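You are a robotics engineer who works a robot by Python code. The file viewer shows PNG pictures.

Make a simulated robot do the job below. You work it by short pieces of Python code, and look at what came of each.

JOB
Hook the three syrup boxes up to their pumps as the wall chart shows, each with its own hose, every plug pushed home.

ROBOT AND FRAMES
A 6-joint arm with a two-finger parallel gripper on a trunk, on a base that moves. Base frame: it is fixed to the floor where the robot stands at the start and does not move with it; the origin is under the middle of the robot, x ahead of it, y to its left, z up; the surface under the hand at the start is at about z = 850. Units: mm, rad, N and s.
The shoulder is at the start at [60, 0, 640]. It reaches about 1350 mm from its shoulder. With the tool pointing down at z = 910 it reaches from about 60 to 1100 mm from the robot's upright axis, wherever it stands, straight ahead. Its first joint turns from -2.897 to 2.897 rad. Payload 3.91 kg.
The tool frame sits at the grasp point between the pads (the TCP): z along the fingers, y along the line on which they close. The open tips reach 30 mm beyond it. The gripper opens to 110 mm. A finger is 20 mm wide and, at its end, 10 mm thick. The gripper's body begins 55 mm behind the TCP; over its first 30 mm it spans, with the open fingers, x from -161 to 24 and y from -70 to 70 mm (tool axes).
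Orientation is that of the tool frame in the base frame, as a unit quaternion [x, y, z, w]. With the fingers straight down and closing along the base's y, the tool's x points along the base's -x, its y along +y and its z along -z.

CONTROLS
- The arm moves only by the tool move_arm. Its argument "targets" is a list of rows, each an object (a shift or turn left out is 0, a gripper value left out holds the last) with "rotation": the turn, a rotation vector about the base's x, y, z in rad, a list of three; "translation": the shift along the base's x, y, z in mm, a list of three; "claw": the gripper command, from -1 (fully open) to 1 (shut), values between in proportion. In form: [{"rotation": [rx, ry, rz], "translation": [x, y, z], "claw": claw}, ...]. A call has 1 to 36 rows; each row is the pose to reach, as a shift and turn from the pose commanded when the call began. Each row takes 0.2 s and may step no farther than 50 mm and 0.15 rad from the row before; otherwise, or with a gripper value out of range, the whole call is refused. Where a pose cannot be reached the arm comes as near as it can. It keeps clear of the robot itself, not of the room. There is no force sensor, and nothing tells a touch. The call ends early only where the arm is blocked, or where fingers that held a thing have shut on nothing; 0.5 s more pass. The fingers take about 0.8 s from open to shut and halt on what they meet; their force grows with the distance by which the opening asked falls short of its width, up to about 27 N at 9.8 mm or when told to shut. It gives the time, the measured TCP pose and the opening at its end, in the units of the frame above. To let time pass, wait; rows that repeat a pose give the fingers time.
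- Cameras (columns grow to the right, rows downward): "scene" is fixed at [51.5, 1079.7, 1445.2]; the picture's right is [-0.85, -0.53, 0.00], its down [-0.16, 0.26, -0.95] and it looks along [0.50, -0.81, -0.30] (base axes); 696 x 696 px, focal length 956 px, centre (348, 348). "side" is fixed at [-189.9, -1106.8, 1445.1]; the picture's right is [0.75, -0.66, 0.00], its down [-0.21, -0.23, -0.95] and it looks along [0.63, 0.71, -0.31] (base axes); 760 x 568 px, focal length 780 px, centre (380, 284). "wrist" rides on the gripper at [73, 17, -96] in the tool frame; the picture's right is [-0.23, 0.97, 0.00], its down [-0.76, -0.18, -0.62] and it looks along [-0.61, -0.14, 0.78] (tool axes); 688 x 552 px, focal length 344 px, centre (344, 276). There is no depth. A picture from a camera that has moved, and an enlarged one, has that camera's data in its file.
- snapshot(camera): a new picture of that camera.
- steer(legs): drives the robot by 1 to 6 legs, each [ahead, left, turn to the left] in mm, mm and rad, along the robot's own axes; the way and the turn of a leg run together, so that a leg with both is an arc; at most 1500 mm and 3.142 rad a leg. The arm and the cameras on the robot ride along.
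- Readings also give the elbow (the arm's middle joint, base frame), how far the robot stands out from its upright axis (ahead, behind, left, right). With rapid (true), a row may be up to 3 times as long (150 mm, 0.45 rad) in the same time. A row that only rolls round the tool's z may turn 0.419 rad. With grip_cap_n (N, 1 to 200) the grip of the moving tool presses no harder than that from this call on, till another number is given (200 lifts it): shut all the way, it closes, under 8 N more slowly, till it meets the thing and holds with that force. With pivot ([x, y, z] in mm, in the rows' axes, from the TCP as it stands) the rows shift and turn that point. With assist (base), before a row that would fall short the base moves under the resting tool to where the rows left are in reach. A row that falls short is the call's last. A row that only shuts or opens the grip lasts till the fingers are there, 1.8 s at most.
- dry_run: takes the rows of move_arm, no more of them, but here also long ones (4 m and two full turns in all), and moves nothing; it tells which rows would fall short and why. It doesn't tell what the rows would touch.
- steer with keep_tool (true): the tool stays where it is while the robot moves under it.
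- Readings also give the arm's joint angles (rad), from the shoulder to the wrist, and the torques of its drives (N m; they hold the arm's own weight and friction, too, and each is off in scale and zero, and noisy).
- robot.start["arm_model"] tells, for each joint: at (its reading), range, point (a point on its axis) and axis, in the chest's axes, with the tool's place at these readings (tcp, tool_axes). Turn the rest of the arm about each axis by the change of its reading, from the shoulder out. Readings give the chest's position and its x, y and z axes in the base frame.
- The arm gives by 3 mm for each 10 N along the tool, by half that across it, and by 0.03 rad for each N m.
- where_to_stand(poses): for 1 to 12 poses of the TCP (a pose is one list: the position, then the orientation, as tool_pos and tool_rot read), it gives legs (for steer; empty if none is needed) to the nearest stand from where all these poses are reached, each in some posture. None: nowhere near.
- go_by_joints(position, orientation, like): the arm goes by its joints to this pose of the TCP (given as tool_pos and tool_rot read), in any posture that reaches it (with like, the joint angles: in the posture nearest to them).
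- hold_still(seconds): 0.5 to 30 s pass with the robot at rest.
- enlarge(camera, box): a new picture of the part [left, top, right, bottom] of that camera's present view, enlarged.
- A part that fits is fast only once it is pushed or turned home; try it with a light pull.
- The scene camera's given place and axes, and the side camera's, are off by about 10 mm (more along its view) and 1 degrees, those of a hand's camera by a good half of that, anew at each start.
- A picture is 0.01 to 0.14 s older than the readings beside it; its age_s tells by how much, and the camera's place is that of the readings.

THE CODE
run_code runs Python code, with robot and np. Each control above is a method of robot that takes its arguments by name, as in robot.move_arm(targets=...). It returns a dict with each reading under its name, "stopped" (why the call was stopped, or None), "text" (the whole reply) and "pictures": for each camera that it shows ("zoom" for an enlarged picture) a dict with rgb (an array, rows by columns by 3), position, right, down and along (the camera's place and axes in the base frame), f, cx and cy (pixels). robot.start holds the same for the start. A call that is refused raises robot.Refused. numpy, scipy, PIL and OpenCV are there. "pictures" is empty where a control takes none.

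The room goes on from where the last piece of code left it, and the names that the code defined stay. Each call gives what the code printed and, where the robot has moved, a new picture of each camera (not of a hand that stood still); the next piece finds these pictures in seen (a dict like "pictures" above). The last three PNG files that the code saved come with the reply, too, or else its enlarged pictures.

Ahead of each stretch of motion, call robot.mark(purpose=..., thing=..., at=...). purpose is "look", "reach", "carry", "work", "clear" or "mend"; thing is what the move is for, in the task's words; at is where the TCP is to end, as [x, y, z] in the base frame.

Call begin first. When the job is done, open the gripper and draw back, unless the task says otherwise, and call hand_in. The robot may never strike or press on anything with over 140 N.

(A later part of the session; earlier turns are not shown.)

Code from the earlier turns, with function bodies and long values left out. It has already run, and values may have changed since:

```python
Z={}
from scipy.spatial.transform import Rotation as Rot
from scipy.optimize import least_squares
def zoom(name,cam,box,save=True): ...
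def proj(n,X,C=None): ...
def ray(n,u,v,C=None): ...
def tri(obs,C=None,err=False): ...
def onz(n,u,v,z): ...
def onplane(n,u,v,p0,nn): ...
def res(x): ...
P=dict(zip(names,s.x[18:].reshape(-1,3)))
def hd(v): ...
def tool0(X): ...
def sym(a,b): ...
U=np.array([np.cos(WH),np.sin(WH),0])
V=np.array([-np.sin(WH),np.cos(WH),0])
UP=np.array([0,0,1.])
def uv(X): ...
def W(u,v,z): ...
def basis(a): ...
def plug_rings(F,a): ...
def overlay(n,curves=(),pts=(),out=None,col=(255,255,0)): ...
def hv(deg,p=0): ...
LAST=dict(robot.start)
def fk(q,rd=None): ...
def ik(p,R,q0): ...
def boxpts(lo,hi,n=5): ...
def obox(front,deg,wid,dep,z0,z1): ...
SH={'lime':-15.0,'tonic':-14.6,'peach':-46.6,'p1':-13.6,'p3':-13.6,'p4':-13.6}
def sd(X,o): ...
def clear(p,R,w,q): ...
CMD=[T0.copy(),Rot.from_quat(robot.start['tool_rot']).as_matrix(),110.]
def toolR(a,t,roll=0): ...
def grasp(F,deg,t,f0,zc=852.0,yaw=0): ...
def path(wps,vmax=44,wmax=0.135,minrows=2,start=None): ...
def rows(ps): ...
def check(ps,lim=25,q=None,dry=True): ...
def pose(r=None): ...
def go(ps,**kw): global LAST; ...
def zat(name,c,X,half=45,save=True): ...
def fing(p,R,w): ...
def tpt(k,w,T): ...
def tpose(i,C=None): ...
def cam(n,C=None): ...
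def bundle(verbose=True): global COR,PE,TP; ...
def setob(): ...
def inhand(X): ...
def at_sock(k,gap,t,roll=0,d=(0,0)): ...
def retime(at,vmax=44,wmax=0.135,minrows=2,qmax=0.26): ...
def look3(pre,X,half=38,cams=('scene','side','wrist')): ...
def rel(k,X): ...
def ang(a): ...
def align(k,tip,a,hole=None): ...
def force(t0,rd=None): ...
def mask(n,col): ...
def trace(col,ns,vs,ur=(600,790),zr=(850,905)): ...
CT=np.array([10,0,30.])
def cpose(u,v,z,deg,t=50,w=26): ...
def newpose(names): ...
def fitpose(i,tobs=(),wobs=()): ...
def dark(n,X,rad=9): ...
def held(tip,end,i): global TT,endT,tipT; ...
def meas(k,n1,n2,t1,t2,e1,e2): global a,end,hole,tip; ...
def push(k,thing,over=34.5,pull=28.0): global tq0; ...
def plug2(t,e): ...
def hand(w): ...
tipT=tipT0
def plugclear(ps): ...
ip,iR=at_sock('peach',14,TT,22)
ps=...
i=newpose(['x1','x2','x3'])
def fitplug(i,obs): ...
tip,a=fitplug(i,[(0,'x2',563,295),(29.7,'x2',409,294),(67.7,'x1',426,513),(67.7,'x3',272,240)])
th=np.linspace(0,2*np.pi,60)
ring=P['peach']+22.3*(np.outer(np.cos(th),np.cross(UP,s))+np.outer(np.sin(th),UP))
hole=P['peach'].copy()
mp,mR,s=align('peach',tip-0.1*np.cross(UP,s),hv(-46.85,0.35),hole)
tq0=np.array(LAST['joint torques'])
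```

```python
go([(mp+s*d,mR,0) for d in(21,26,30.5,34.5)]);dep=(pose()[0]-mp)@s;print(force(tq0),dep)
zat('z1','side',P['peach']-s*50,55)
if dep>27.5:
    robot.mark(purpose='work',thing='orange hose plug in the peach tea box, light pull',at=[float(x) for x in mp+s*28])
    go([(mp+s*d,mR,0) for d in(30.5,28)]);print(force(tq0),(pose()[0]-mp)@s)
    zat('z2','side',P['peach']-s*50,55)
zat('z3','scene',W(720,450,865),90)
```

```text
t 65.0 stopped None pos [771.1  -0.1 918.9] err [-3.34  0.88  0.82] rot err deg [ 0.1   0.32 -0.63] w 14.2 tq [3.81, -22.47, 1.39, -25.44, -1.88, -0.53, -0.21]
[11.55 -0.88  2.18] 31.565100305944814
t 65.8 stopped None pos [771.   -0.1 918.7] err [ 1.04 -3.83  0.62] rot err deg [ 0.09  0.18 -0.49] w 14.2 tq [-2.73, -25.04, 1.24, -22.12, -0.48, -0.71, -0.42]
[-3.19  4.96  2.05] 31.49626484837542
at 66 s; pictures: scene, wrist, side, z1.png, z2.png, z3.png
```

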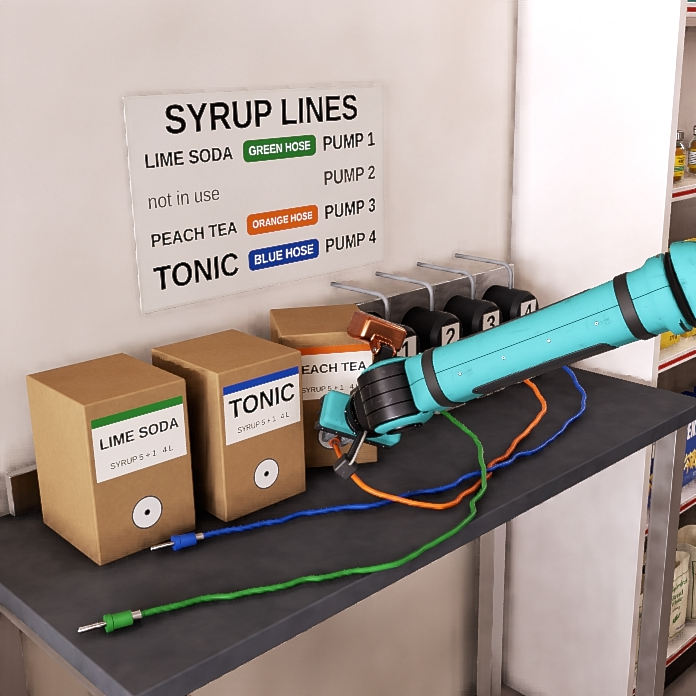

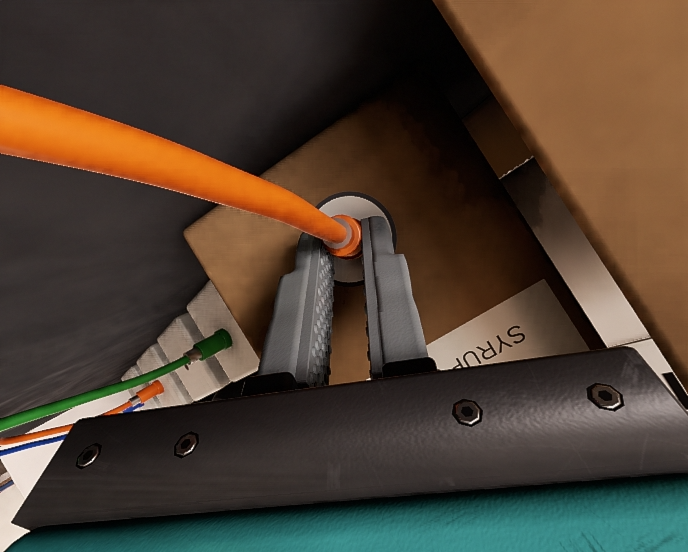

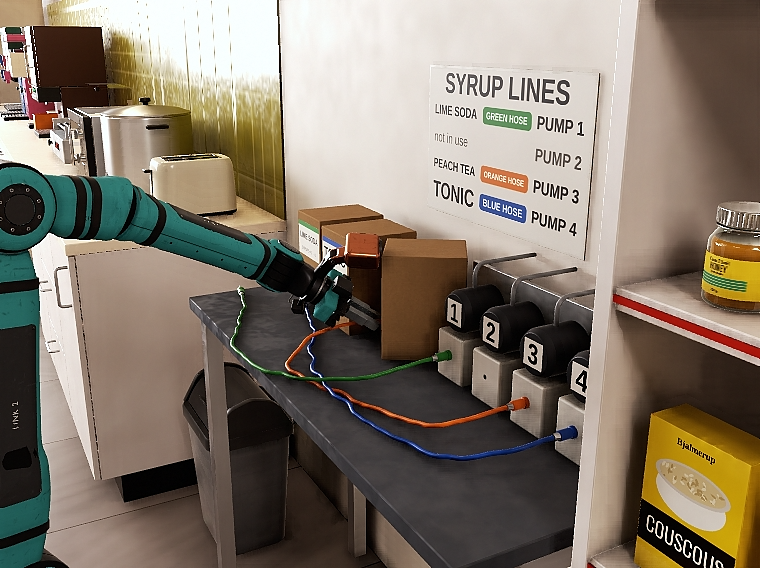

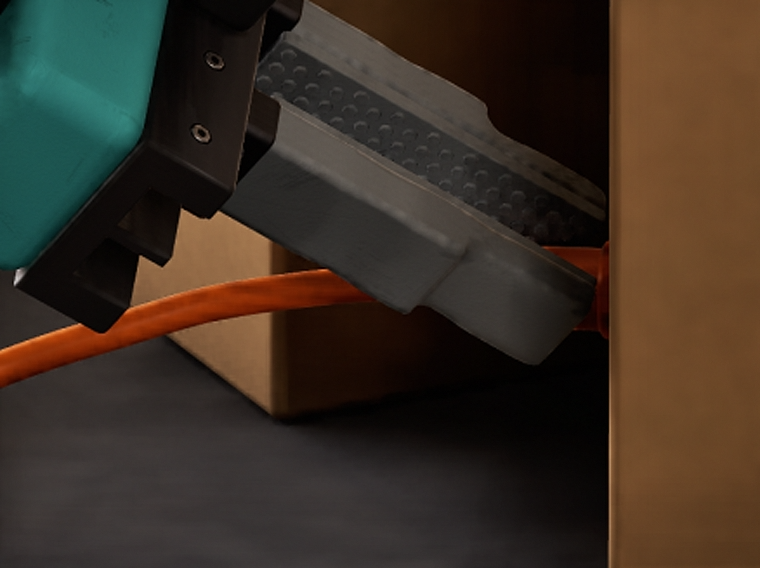

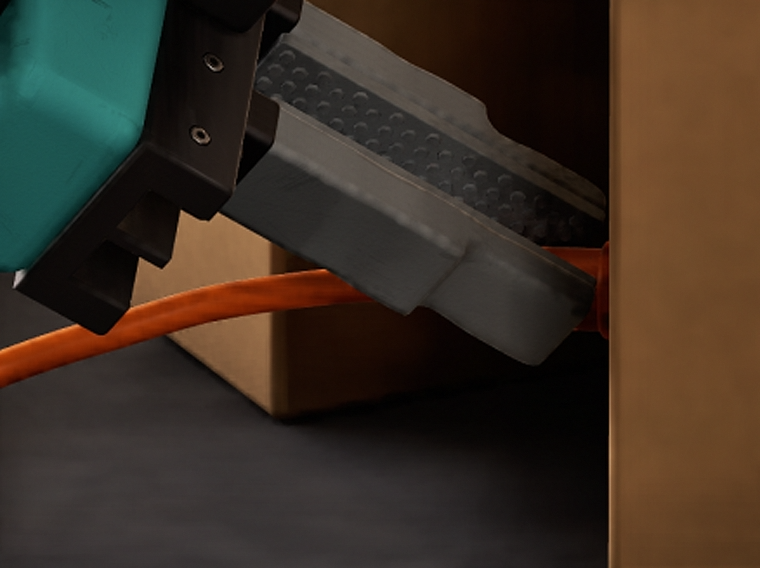

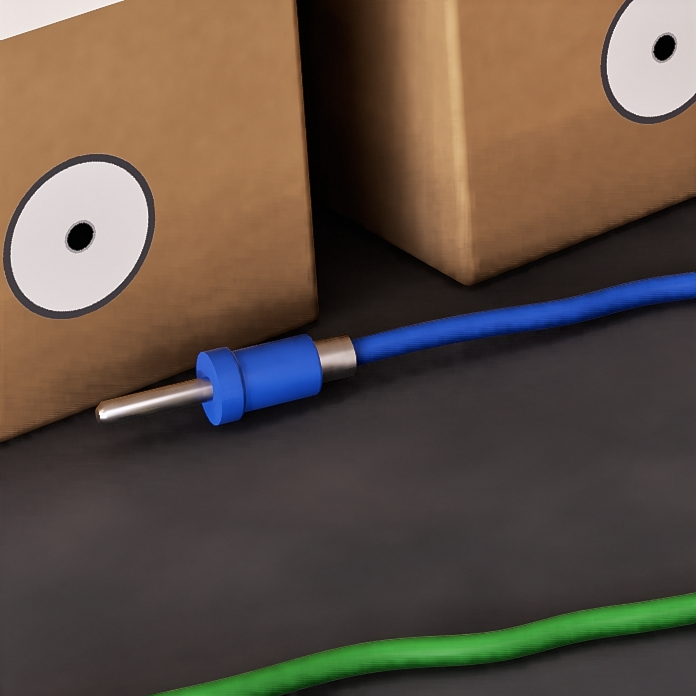

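```python
tip=onz('z3',99,412,860.2);end=onz('z3',347,355,858.7);print(uv(tip),uv(end),ang(tip-end),np.linalg.norm(tip-end))
a=(tip-end)/np.linalg.norm(tip-end);FbL=(tip-29.5*a+end+38*a)/2;hbL=hd(a)
for yaw in(0,-5,-10,-15,-20):
    g=grasp(FbL,hbL,55.5,-19.5,zc=851.8,yaw=yaw);print(yaw);check([(*g,28)],30,np.array([-0.11,0.17,0,1.9,1.14,1.,-1.83]),False)
zat('z4','scene',W(650,250,865),170)
```

```text
[745.15 509.93 860.2 ] [727.33 446.17 858.7 ] (np.float64(60.79), np.float64(1.3)) 66.2159292570923
0
1 rows; close: {('finger', 'lime'): (5.2, 0), ('finger', 'tonic'): (5.9, 0), ('finger', 'table'): (2.2, 0), ('body', 'lime'): (27.6, 0), ('body', 'tonic'): (-17.2, 0), ('copper', 'lime'): (-3.3, 0), ('copper', 'tonic'): (13.1, 0), ('cam', 'table'): (11.6, 0), ('neck', 'tonic'): (8.3, 0), ('wrist', 'tonic'): (10.6, 0)}
 q end [-0.17  0.22  0.    1.84  1.19  0.76 -1.67] min [-0.17  0.22  0.    1.84  1.19  0.76 -1.67] max [-0.17  0.22  0.    1.84  1.19  0.76 -1.67] step 
-5
1 rows; close: {('finger', 'lime'): (4.9, 0), ('finger', 'tonic'): (11.4, 0), ('finger', 'table'): (2.2, 0), ('body', 'tonic'): (-12.2, 0), ('copper', 'lime'): (-3.3, 0), ('copper', 'tonic'): (12.2, 0), ('cam', 'table'): (11.6, 0), ('neck', 'tonic'): (17.7, 0), ('wrist', 'tonic'): (25.9, 0)}
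 q end [-0.19  0.2   0.    1.87  1.2   0.68 -1.63] min [-0.19  0.2   0.    1.87  1.2   0.68 -1.63] max [-0.19  0.2   0.    1.87  1.2   0.68 -1.63] step 
-10
1 rows; close: {('finger', 'lime'): (4.7, 0), ('finger', 'tonic'): (16.5, 0), ('finger', 'table'): (2.2, 0), ('body', 'tonic'): (-7.9, 0), ('copper', 'lime'): (-3.1, 0), ('copper', 'tonic'): (13.9, 0), ('cam', 'table'): (11.6, 0), ('neck', 'tonic'): (26.3, 0)}
 q end [-0.2   0.18  0.    1.89  1.22  0.59 -1.58] min [-0.2   0.18  0.    1.89  1.22  0.59 -1.58] max [-0.2   0.18  0.    1.89  1.22  0.59 -1.58] step 
-15
1 rows; close: {('finger', 'lime'): (4.8, 0), ('finger', 'tonic'): (21.3, 0), ('finger', 'table'): (2.2, 0), ('body', 'tonic'): (-4.1, 0), ('copper', 'lime'): (-2.6, 0), ('copper', 'tonic'): (17.4, 0), ('cam', 'table'): (11.6, 0)}
 q end [-0.22  0.17  0.    1.91  1.22  0.5  -1.53] min [-0.22  0.17  0.    1.91  1.22  0.5  -1.53] max [-0.22  0.17  0.    1.91  1.22  0.5  -1.53] step 
-20
1 rows; close: {('finger', 'lime'): (5.0, 0), ('finger', 'tonic'): (25.8, 0), ('finger', 'table'): (2.2, 0), ('body', 'tonic'): (0.6, 0), ('copper', 'lime'): (-1.8, 0), ('copper', 'tonic'): (21.8, 0), ('cam', 'table'): (11.6, 0)}
 q end [-0.25  0.15  0.    1.92  1.21  0.41 -1.46] min [-0.25  0.15  0.    1.92  1.21  0.41 -1.46] max [-0.25  0.15  0.    1.92  1.21  0.41 -1.46] step
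at 66 s; pictures: z4.png
```

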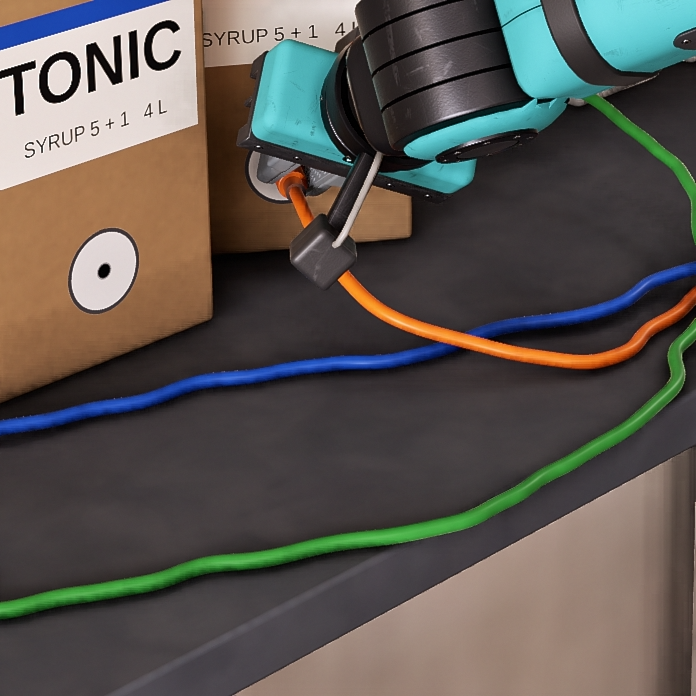

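```python
def grasp2(F,deg,t,f0,depth,yaw,roll,out=0):
    ah=hv(deg+yaw);R=toolR(ah,t,roll);c=F+f0*hv(deg,1.2)+Rot.from_rotvec(ah*np.radians(roll)).apply(-UP*depth)+out*np.cross(UP,ah);return c-R@CT,R
qq=np.array([-0.2,0.17,0,1.9,1.2,.6,-1.55])
for yaw,roll in((-10,-12),(-14,-8),(-14,-10),(-14,-12),(-18,-6),(-18,-8),(-18,-10),(-22,-6)):
    g=grasp2(FbL,hbL,56,-19.5,6.2,yaw,roll);q=ik(*g,qq);c=clear(*g,26,q);print(yaw,roll,{k:round(v,1) for k,v in c.items() if v<15},q)
```

```text
-10 -12 {('finger', 'lime'): 8.1, ('finger', 'table'): -1.3, ('body', 'tonic'): 3.3, ('cam', 'table'): 8.7} [-0.24  0.15  0.    1.93  1.29  0.44 -1.81]
-14 -8 {('finger', 'lime'): 7.2, ('finger', 'table'): 0.2, ('body', 'tonic'): 3.1, ('cam', 'table'): 9.7} [-0.24  0.15  0.    1.93  1.26  0.42 -1.68]
-14 -10 {('finger', 'lime'): 7.6, ('finger', 'table'): -0.6, ('body', 'tonic'): 5.5, ('cam', 'table'): 9.4} [-0.25  0.15  0.    1.93  1.27  0.39 -1.72]
-14 -12 {('finger', 'lime'): 8.0, ('finger', 'table'): -1.3, ('body', 'tonic'): 8.0, ('cam', 'table'): 8.7} [-0.26  0.15  0.    1.94  1.29  0.37 -1.76]
-18 -6 {('finger', 'lime'): 6.9, ('finger', 'table'): 1.0, ('body', 'tonic'): 4.8, ('copper', 'lime'): 13.7, ('cam', 'table'): 10.1} [-0.26  0.15  0.    1.93  1.24  0.37 -1.59]
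-18 -8 {('finger', 'lime'): 7.2, ('finger', 'table'): 0.2, ('body', 'tonic'): 7.3, ('cam', 'table'): 9.7} [-0.26  0.14  0.    1.94  1.25  0.34 -1.62]
-18 -10 {('finger', 'lime'): 7.6, ('finger', 'table'): -0.6, ('body', 'tonic'): 10.0, ('cam', 'table'): 9.4} [-0.27  0.14  0.    1.94  1.26  0.32 -1.66]
-22 -6 {('finger', 'lime'): 7.1, ('finger', 'table'): 1.0, ('body', 'tonic'): 9.6, ('copper', 'lime'): 13.9, ('cam', 'table'): 10.1} [-0.28  0.14  0.    1.94  1.22  0.29 -1.52]
at 66 s; pictures: none, as the robot has not moved
```

```python
g1=grasp2(FbL,hbL,56,-19.5,4.3,-17,-9)
hov=(g1[0]+UP*26-U*4,g1[1],26)
rel0=(CMD[0].copy(),CMD[1].copy(),26);hh=Rot.from_rotvec(s*np.radians(22)).apply(UP)
ps=[rel0]+path([(CMD[0]+hh*45-s*50-U*25,toolR(s,52,22),26),(W(620,240,985),toolR(hv(-25),34,5),26),(W(640,390,975),toolR(hv(42),40,-4),26),hov],start=rel0)
q=check(ps,25,dry=False);print(np.array([uv(p+R@CT) for p,R,w in ps]).T.round())
print([round(min(v for k,v in clear(p,R,w,ik(p,R,qq)).items() if k[0] in('body','copper'))) for p,R,w in ps])
```

```text
18 rows; close: {('finger', 'lime'): (11.7, 17), ('finger', 'peach'): (8.5, 0), ('body', 'tonic'): (11.6, 17), ('copper', 'peach'): (6.5, 0)}
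 q end [-0.26  0.12  0.    1.91  1.13  0.36 -1.52] min [-0.27 -0.13  0.    1.91 -1.21  0.36 -1.52] max [-0.16  0.12  0.    2.03  1.13  0.64  2.03] step [0.03 0.06 0.   0.01 0.2  0.03 0.26]
[[768. 751. 718. 697. 684. 675. 669. 665. 663. 664. 666. 671. 678. 687. 698. 712. 723. 729.]
 [183. 187. 200. 217. 234. 251. 268. 287. 306. 325. 346. 367. 388. 409. 429. 447. 458. 463.]
 [894. 903. 919. 928. 934. 937. 939. 939. 938. 936. 933. 929. 923. 915. 905. 894. 885. 881.]]
[7, 21, 47, 61, 58, 55, 56, 53, 49, 47, 44, 41, 37, 39, 39, 25, 16, 12]
at 66 s; pictures: none, as the robot has not moved
```

```python
robot.mark(purpose='clear',thing='orange hose plug in the peach tea box',at=[float(x) for x in CMD[0]])
go(ps[:1])
robot.mark(purpose='reach',thing='blue hose plug, box end',at=[float(x) for x in g1[0]])
go(ps[1:])
look3('A',FbL+UP*20-hv(hbL)*20,70)
```

```text
t 66.3 stopped None pos [771.    1.1 918.9] err [ 1.04 -2.63  0.82] rot err deg [-0.12  0.21 -0.12] w 26.6 tq [0.91, -24.96, 1.04, -21.31, -0.78, 0.07, -0.09]
t 70.4 stopped None pos [799.8 267.3 907.4] err [-0.71 -0.86  1.75] rot err deg [-0.15 -0.05 -0.01] w 26.6 tq [-0.32, -30.37, 1.02, -21.13, 0.44, -0.28, -0.04]
at 70 s; pictures: scene, wrist, side, A1.png, A2.png, A3.png
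```

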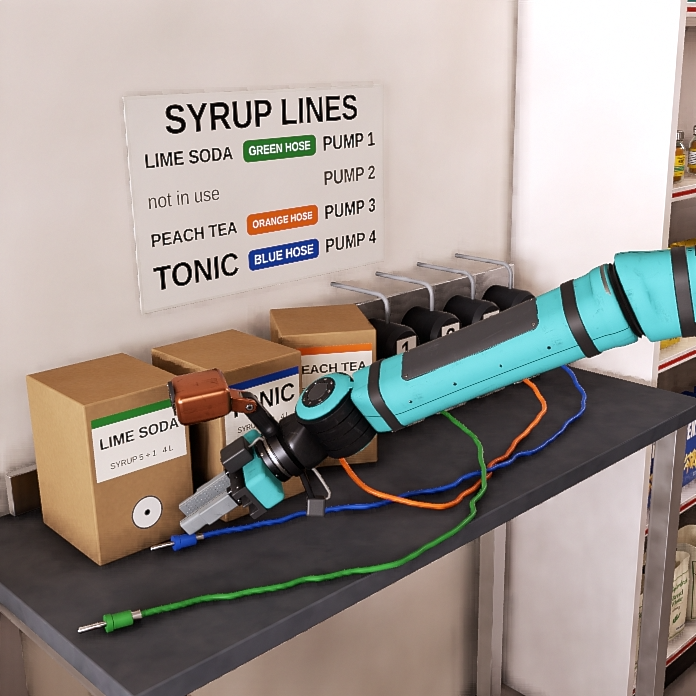

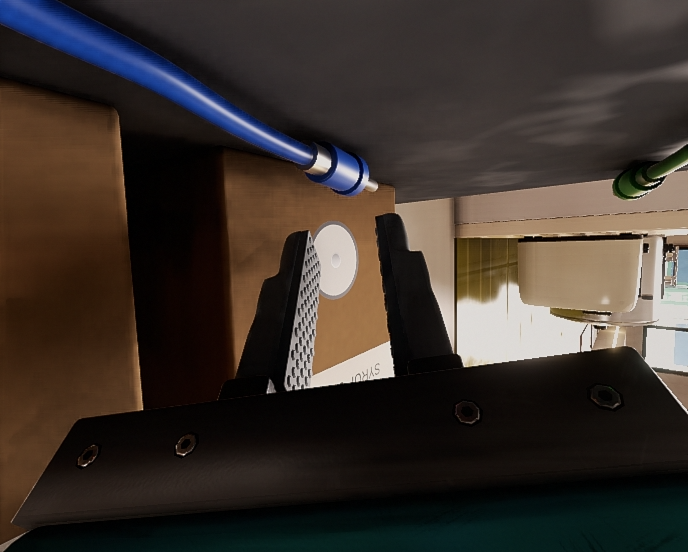

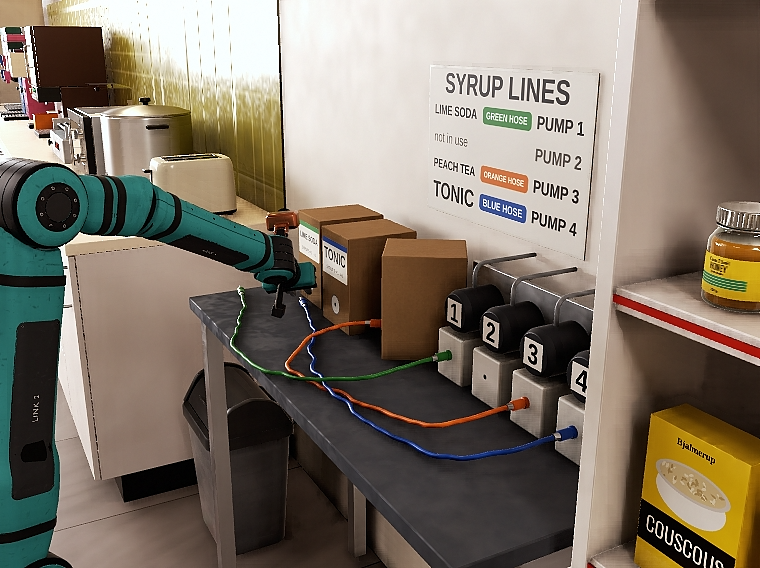

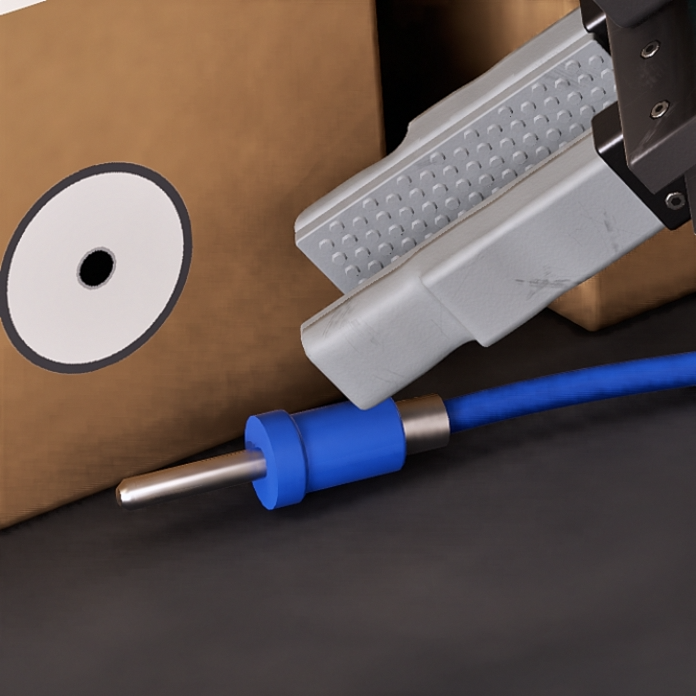

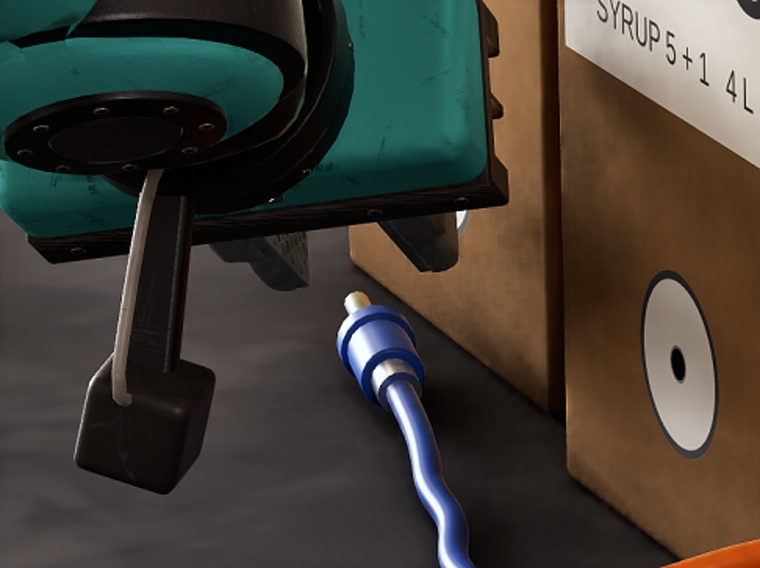

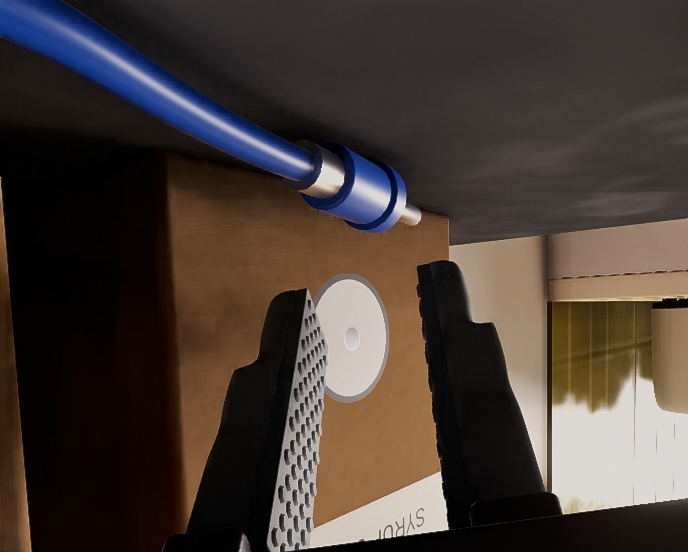

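```python
i=newpose(['A1','A2','A3'])
FbL,hbL=plug2([('A1',119,494),('A2',355,301)],[('A1',441,419),('A2',401,393)])
fitpose(i,[(('f',-1,-1),'A1',298,244),(('f',-1,1),'A1',300,327),(('c',-1,1),'A1',675,201),(('Ti',0,1),'A1',651,50),(('To',0,1),'A1',660,110),(('so',0,1),'A2',78,250),(('si',0,-1),'A2',374,213),(('so',0,-1),'A2',460,202)],
 [(P['lime'],'A3',351.5,339),(FbL-38*hv(hbL,1.3),'A3',300,166),(FbL+29.5*hv(hbL,1.3),'A3',415,216)])
OFF=tpose(i)[0]-CMD[0]
def gg(depth,yaw,roll,out,up=0,w=27):
    p,R=grasp2(FbL,hbL,56,-19.5,depth,yaw,roll);return (p+out*np.cross(UP,hv(hbL+4))+up*UP,R,w)
ps=[gg(4.3,-17,-9,1,16),gg(4.3,-17,-9,0,5),gg(4.3,-17,-9,0.5),gg(4.8,-16,-7.5,6),gg(5.8,-13,-5,15),gg(6.8,-9,-2,26),gg(7.2,-6,0,34)]
check(ps,20,dry=False);print([round(min(v for k,v in clear(p,R,w,ik(p,R,qq)).items() if k[0] in('body','copper'))) for p,R,w in ps])
```

```text
tip [744.78 510.36 859.9 ] [0.32, 0.32] end [728.95 444.35 857.65] [0.09, 0.09] (np.float64(62.91), np.float64(1.89)) 67.9
true-CMD uv [-0.99 -0.84  0.41] [-0.31 -0.73 -0.2 ] res [  1.51  -2.2    2.97  -0.93 -18.25 -20.73   3.82   2.23   3.69   3.06  -0.43   5.86  -1.54   2.35  -0.98   1.41  -2.47   2.47  -2.04   4.37  -3.17   3.6 ]
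7 rows; close: {('finger', 'lime'): (6.0, 1), ('finger', 'table'): (1.0, 2), ('body', 'tonic'): (4.4, 1), ('copper', 'lime'): (19.9, 1), ('cam', 'table'): (9.6, 6)}
 q end [-0.21  0.16  0.    1.92  1.24  0.67 -1.67] min [-0.25  0.13  0.    1.92  1.2   0.39 -1.69] max [-0.21  0.16  0.    1.93  1.26  0.67 -1.61] step [0.02 0.01 0.   0.01 0.04 0.1  0.05]
[5, 4, 5, 7, 10, 13, 15]
at 70 s; pictures: none, as the robot has not moved
```

```python
fitpose(i,[(('f',-1,-1),'A1',298,244),(('f',-1,1),'A1',300,327),(('Ti',0,1),'A1',651,50),(('To',0,1),'A1',660,110),(('so',0,1),'A2',78,250),(('si',0,-1),'A2',374,213),(('so',0,-1),'A2',460,202)],
 [(P['lime'],'A3',351.5,339),(FbL-38*hv(hbL,1.6),'A3',300,166),(FbL+29.5*hv(hbL,1.6),'A3',415,216)])
OFF=tpose(i)[0]-CMD[0]
ps=[gg(4.3,-19,-9,1,16),gg(4.3,-19,-9,0,5),gg(4.3,-19,-9,0.5),gg(4.8,-18,-7.5,6),gg(5.7,-15,-5,15),gg(6.6,-10,-2,26),gg(7.0,-6,0,34)]
check(ps,20,dry=False);assert np.linalg.norm(OFF)<3
ps=[(p-OFF,R,w) for p,R,w in ps]
go(ps[:3])
robot.mark(purpose='work',thing='blue hose plug, drawn out from the box for the grip',at=[float(x) for x in ps[-1][0]])
go(ps[3:])
look3('B',CMD[0]+CMD[1]@CT+UP*10,60)
```

```text
true-CMD uv [-0.25 -0.43  0.85] [-0.14 -0.28 -0.37] res [-0.93 -3.34  0.25 -2.66  0.04 -0.99 -0.27 -0.59  0.99  1.61  0.05 -0.03  0.66 -0.42 -1.4   2.31 -2.32  2.61 -2.64  3.02]
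7 rows; close: {('finger', 'lime'): (6.1, 1), ('finger', 'table'): (1.0, 2), ('body', 'tonic'): (6.4, 1), ('copper', 'lime'): (19.8, 1), ('cam', 'table'): (9.8, 6)}
 q end [-0.21  0.16  0.    1.92  1.24  0.67 -1.67] min [-0.26  0.13  0.    1.92  1.18  0.35 -1.67] max [-0.21  0.16  0.    1.94  1.26  0.67 -1.58] step [0.02 0.01 0.   0.01 0.05 0.12 0.05]
t 71.5 stopped None pos [805.5 268.1 878.9] err [0.25 1.45 0.74] rot err deg [-0.1  -0.04 -0.23] w 26.6 tq [-0.02, -32.02, 1.19, -20.62, 0.49, -0.14, 0.0]
t 72.9 stopped None pos [781.2 275.1 876.7] err [1.15 0.43 0.98] rot err deg [ 0.29  0.06 -0.25] w 26.7 tq [-0.14, -32.39, 0.87, -21.24, 0.75, 0.27, -0.03]
at 73 s; pictures: scene, wrist, side, B1.png, B2.png, B3.png
```

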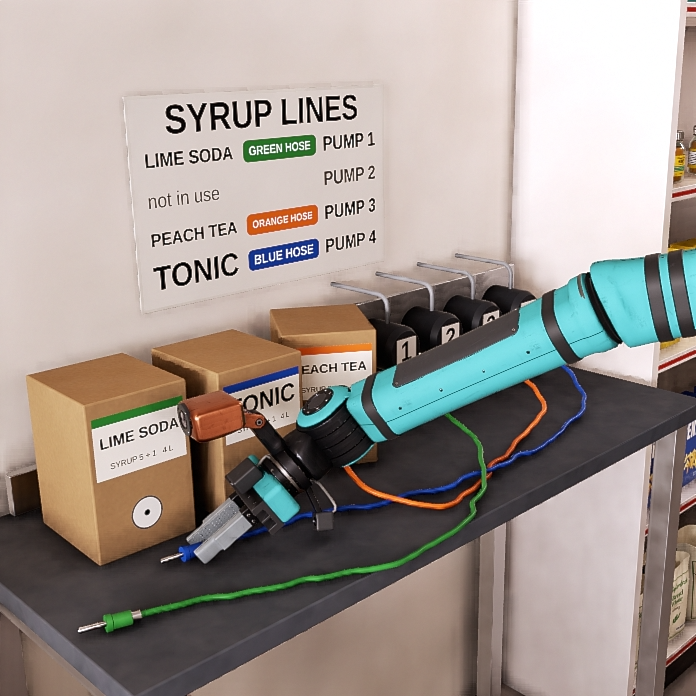

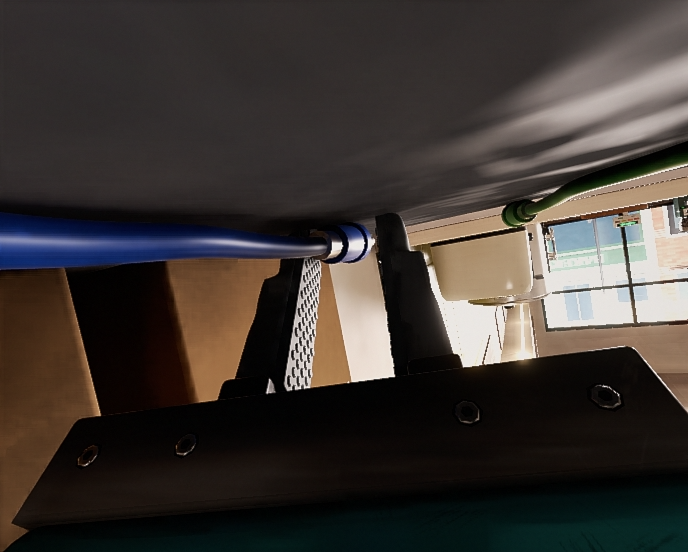

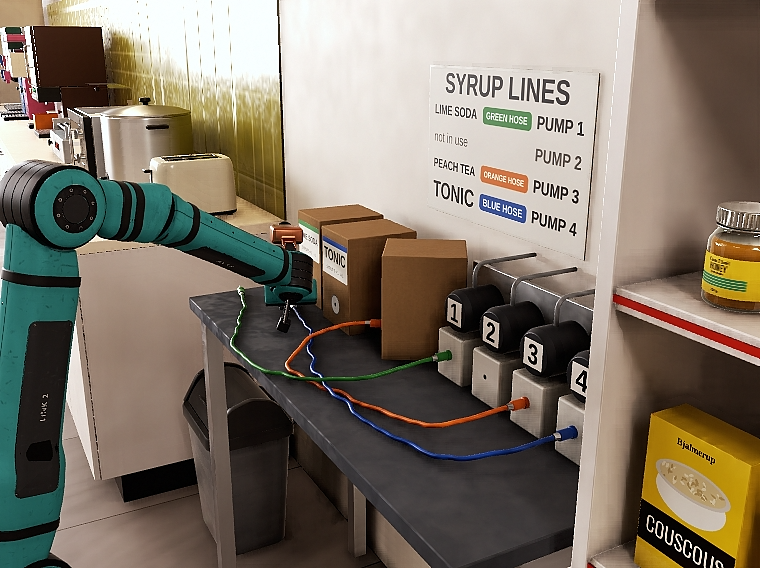

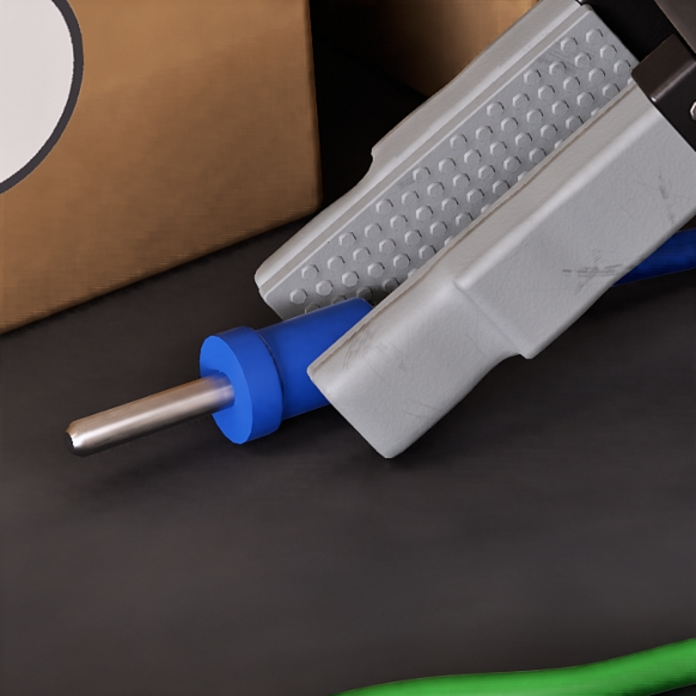

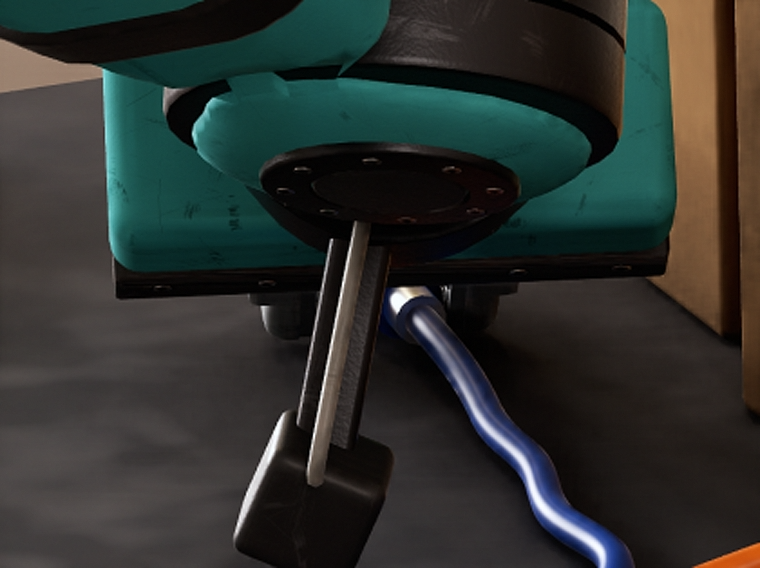

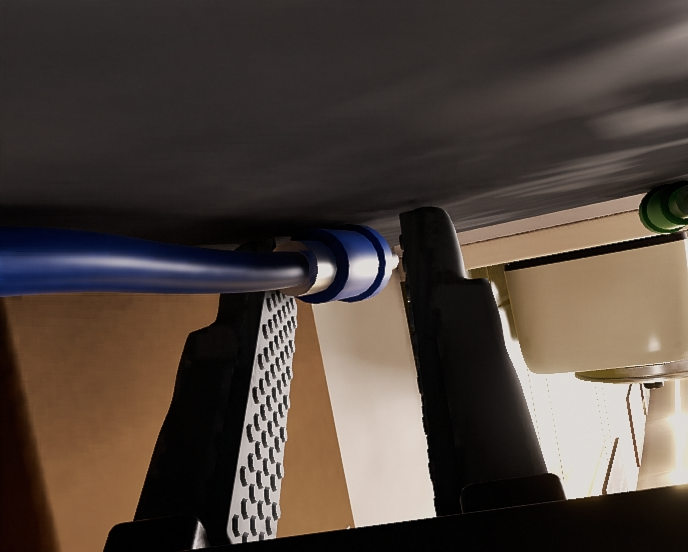

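```python
i=newpose(['B1','B2','B3'])
fitpose(i,[(('f',-1,-1),'B1',266,301),(('f',-1,1),'B1',306,370),(('so',0,1),'B2',160,289),(('si',0,1),'B2',265,284),(('si',0,-1),'B2',518,272),(('so',0,-1),'B2',622,267)])
OFF=tpose(i)[0]-CMD[0]
FbL,hbL=plug2([('B1',70,439),('B3',390,262)],[('B2',421,321),('B3',290,268)])
for yaw in(0,-4,-8):
    g=grasp2(FbL,hbL,56,-20,7.7,yaw,0,1);print(uv(g[0]+g[1]@CT),uv(tpose(i)[0]+tpose(i)[1]@CT));check([(*g,26)],25,dry=False)
```

```text
true-CMD uv [-0.35 -0.02 -0.56] [ 0.    0.14 -0.03] res [-1.42 -2.1   0.47  0.31  1.39  0.1   0.78  0.18 -1.    0.36 -1.79  0.48]
tip [709.34 518.98 858.81] [0.89, 0.89] end [703.81 454.4  856.74] [0.26, 0.26] (np.float64(71.5), np.float64(1.83)) 64.8
[704.23 471.09 849.79] [699.62 468.53 850.07]
1 rows; close: {('finger', 'tonic'): (23.1, 0), ('finger', 'table'): (0.2, 0), ('body', 'lime'): (16.9, 0), ('body', 'tonic'): (-4.8, 0), ('cam', 'table'): (8.1, 0), ('neck', 'tonic'): (16.6, 0), ('wrist', 'tonic'): (4.2, 0)}
 q end [-0.16  0.23  0.    1.83  1.17  0.92 -1.77] min [-0.16  0.23  0.    1.83  1.17  0.92 -1.77] max [-0.16  0.23  0.    1.83  1.17  0.92 -1.77] step 
[704.24 471.16 849.79] [699.62 468.53 850.07]
1 rows; close: {('finger', 'table'): (0.2, 0), ('body', 'lime'): (21.8, 0), ('body', 'tonic'): (-0.1, 0), ('cam', 'table'): (8.1, 0), ('neck', 'tonic'): (24.0, 0), ('wrist', 'tonic'): (16.9, 0)}
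 q end [-0.17  0.21  0.    1.86  1.19  0.85 -1.74] min [-0.17  0.21  0.    1.86  1.19  0.85 -1.74] max [-0.17  0.21  0.    1.86  1.19  0.85 -1.74] step 
[704.25 471.23 849.79] [699.62 468.53 850.07]
1 rows; close: {('finger', 'table'): (0.2, 0), ('body', 'tonic'): (4.8, 0), ('cam', 'table'): (8.1, 0)}
 q end [-0.19  0.19  0.    1.88  1.21  0.78 -1.72] min [-0.19  0.19  0.    1.88  1.21  0.78 -1.72] max [-0.19  0.19  0.    1.88  1.21  0.78 -1.72] step
at 73 s; pictures: none, as the robot has not moved
```

```python
def fitlying(obs,F0,h0):
    def f(x):
        a=hv(x[3],x[4]);r=[(x[4]-1.5)/0.5,(x[2]-859.0)/0.5]
        for d,n,u,v,sg in obs: X=x[:3]+d*a;r+=list((proj(n,X)-[u,v])*np.linalg.norm(X-cam(n)[0])/Z[n]['f']/sg)
        return r
    s=least_squares(f,np.r_[F0,h0,1.5]);print(uv(s.x[:3]),s.x[3:],s.fun);return s.x[:3],s.x[3]
FbL,hbL=fitlying([(29.8,'B1',70,439,.3),(0,'B1',224,390,.3),(-38,'B2',421,321,.4),(-38,'B3',290,268,.7),(29.8,'B3',390,262,1)],FbL,hbL)
gp,gR=grasp2(FbL,hbL,56,-20,7.7,63.5-hbL,0,3.5);print(uv(gp+gR@CT))
c=clear(gp,gR,26,ik(gp,gR,qq));print({k:round(v,1) for k,v in c.items() if v<20});assert c[('body','tonic')]>5
gp=gp-OFF;Rm=Rot.from_rotvec(Rot.from_matrix(gR@CMD[1].T).as_rotvec()*.55).as_matrix()@CMD[1]
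robot.mark(purpose='reach',thing='blue hose plug, box end',at=[float(x) for x in gp])
go([(CMD[0]*.45+gp*.55,Rm,27),(gp,gR,27),(gp,gR,0)])
look3('C',CMD[0]+CMD[1]@CT+UP*10,55)
```

```text
[706.41 489.75 858.77] [70.73  1.75] [ 0.51 -0.46 -0.92  0.92  0.95 -0.44  0.19  0.47  0.17  1.27  0.01  1.7 ]
[701.03 470.63 850.65]
{('finger', 'table'): 1.1, ('body', 'tonic'): 7.8, ('cam', 'table'): 8.9}
t 74.2 stopped None pos [783.5 274.9 876.2] err [-0.28 -0.38 -0.08] rot err deg [0.11 0.16 0.2 ] w 14.4 tq [0.92, -32.76, 1.66, -20.03, 0.72, 0.28, 0.01]
at 74 s; pictures: scene, wrist, side, C1.png, C2.png, C3.png
```

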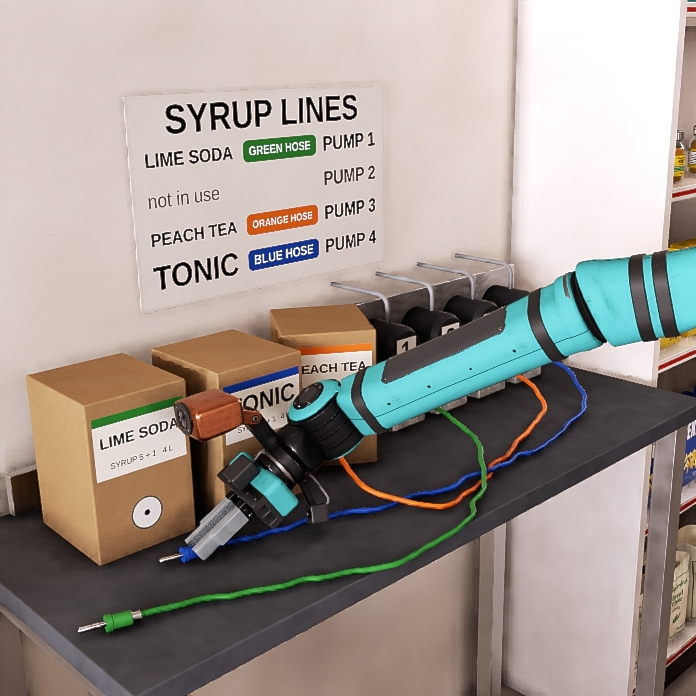

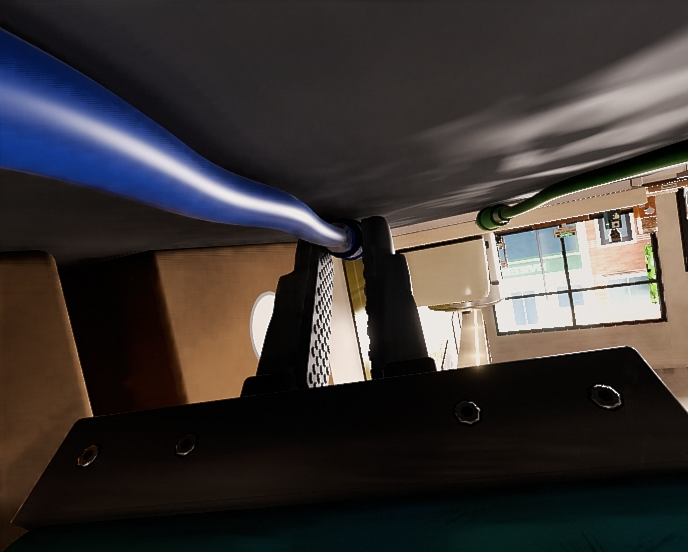

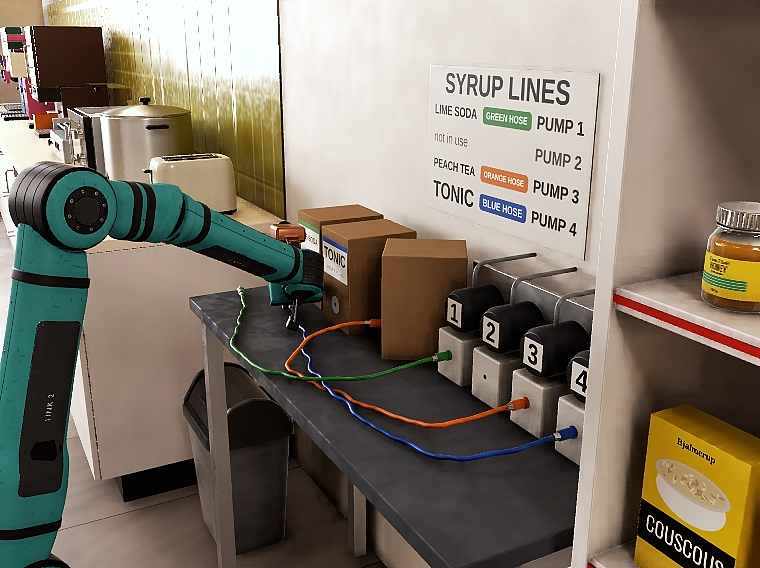

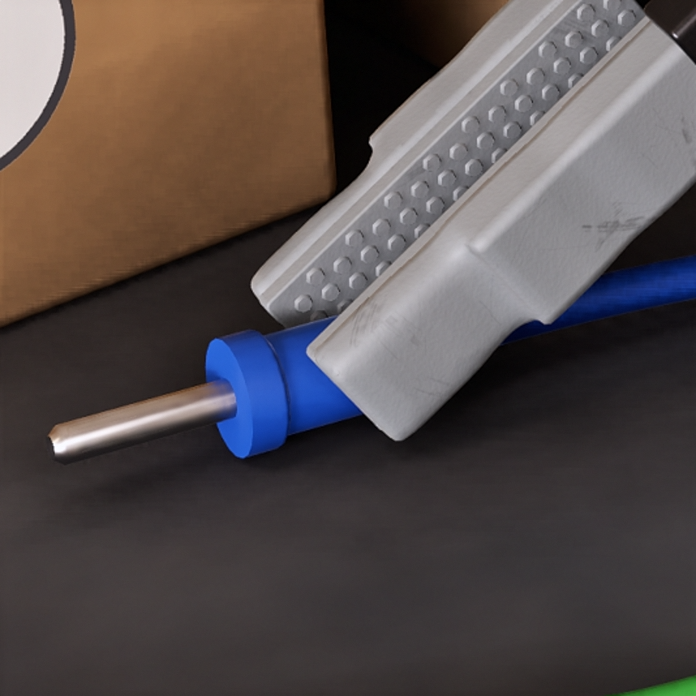

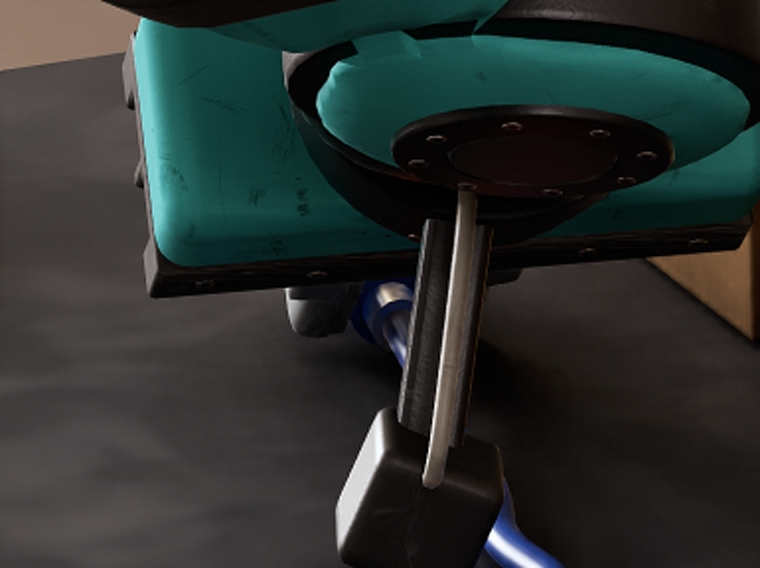

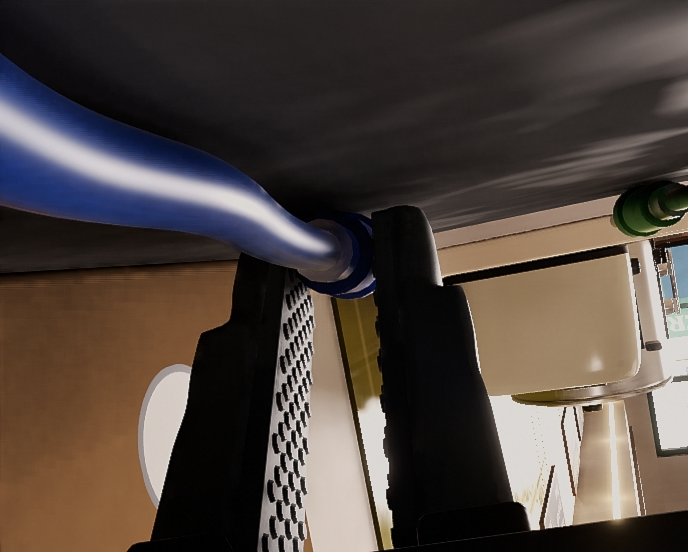

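```python
i=newpose(['C1','C2','C3'])
fitpose(i,[(('f',-1,-1),'C1',270,309),(('f',-1,1),'C1',306,350),(('so',0,1),'C2',203,284),(('si',0,1),'C2',317,275),(('si',0,-1),'C2',588,252),(('so',0,-1),'C2',698,243)])
tip,a=fitplug(i,[(0,'C1',52,445),(29.8,'C1',227,398),(67.8,'C3',319,250)]);held(tip,tip-67.8*a,i)
ip,iR=at_sock('tonic',6,TT,0,d=(1.2,0.7))
ps=path([(CMD[0]+UP*60-U*22,toolR(hv(56),50),0),(W(655,400,940),toolR(hv(15),36),0),(ip-U*18+V*15+UP*6,toolR(hv(-12),48),0),(ip,iR,0)])
q=check(ps,25,dry=False);plugclear(ps);check([(*at_sock('tonic',-30,TT),0)],25,q,False)
```

```text
true-CMD uv [-0.23 -1.09  0.17] [-0.1   0.19  0.16] res [-1.36 -1.14 -0.06 -0.4   1.35  0.65  0.22  0.33 -1.28  0.48 -1.4   0.29]
in hand [-24.63  -0.53  67.92] [54.85  0.41] res [-3.54  1.42 -1.5   0.54  1.93 -0.89  3.39 -0.95]
in hand [-24.63  -0.53  67.92] [14.41 -1.01 12.49] 67.80000000000003
tilt 54.85028169714067
15 rows; close: {('finger', 'table'): (15.1, 0), ('body', 'tonic'): (14.4, 0), ('copper', 'tonic'): (22.7, 7)}
 q end [-0.38 -0.03  0.    2.05 -1.12  0.56  1.45] min [-0.38 -0.03  0.    1.88 -1.12  0.42 -1.61] max [-0.2   0.16  0.    2.05  1.15  0.75  1.45] step [0.02 0.04 0.   0.02 0.19 0.08 0.24]
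pin clear [18, 30, 38, 42, 44, 45, 43, 41, 34, 25, 22, 18, 13, 8, 3]
[[692. 684. 678. 673. 669. 666. 664. 662. 660. 659. 659. 660. 664. 669. 673.]
 [452. 446. 438. 428. 419. 411. 402. 394. 385. 376. 365. 353. 339. 329. 325.]
 [871. 887. 897. 903. 907. 909. 910. 911. 911. 911. 909. 907. 904. 902. 900.]]
1 rows; close: {('finger', 'tonic'): (9.4, 0), ('copper', 'tonic'): (10.7, 0)}
 q end [-0.34  0.02  0.    2.   -1.11  0.53  1.42] min [-0.34  0.02  0.    2.   -1.11  0.53  1.42] max [-0.34  0.02  0.    2.   -1.11  0.53  1.42] step
at 74 s; pictures: none, as the robot has not moved
```

```python
robot.mark(purpose='carry',thing='blue hose plug to the tonic box',at=[float(x) for x in ip])
r=go(ps)
look3('D',P['tonic']-U*34,45,('scene','side'))
```

```text
t 77.7 stopped None pos [730.3 156.5 919.1] err [ 1.24 -1.14  0.13] rot err deg [0.23 0.09 0.21] w 14.6 tq [0.26, -22.5, 1.19, -21.04, -0.77, 0.04, -0.07]
at 78 s; pictures: scene, wrist, side, D1.png, D2.png
```

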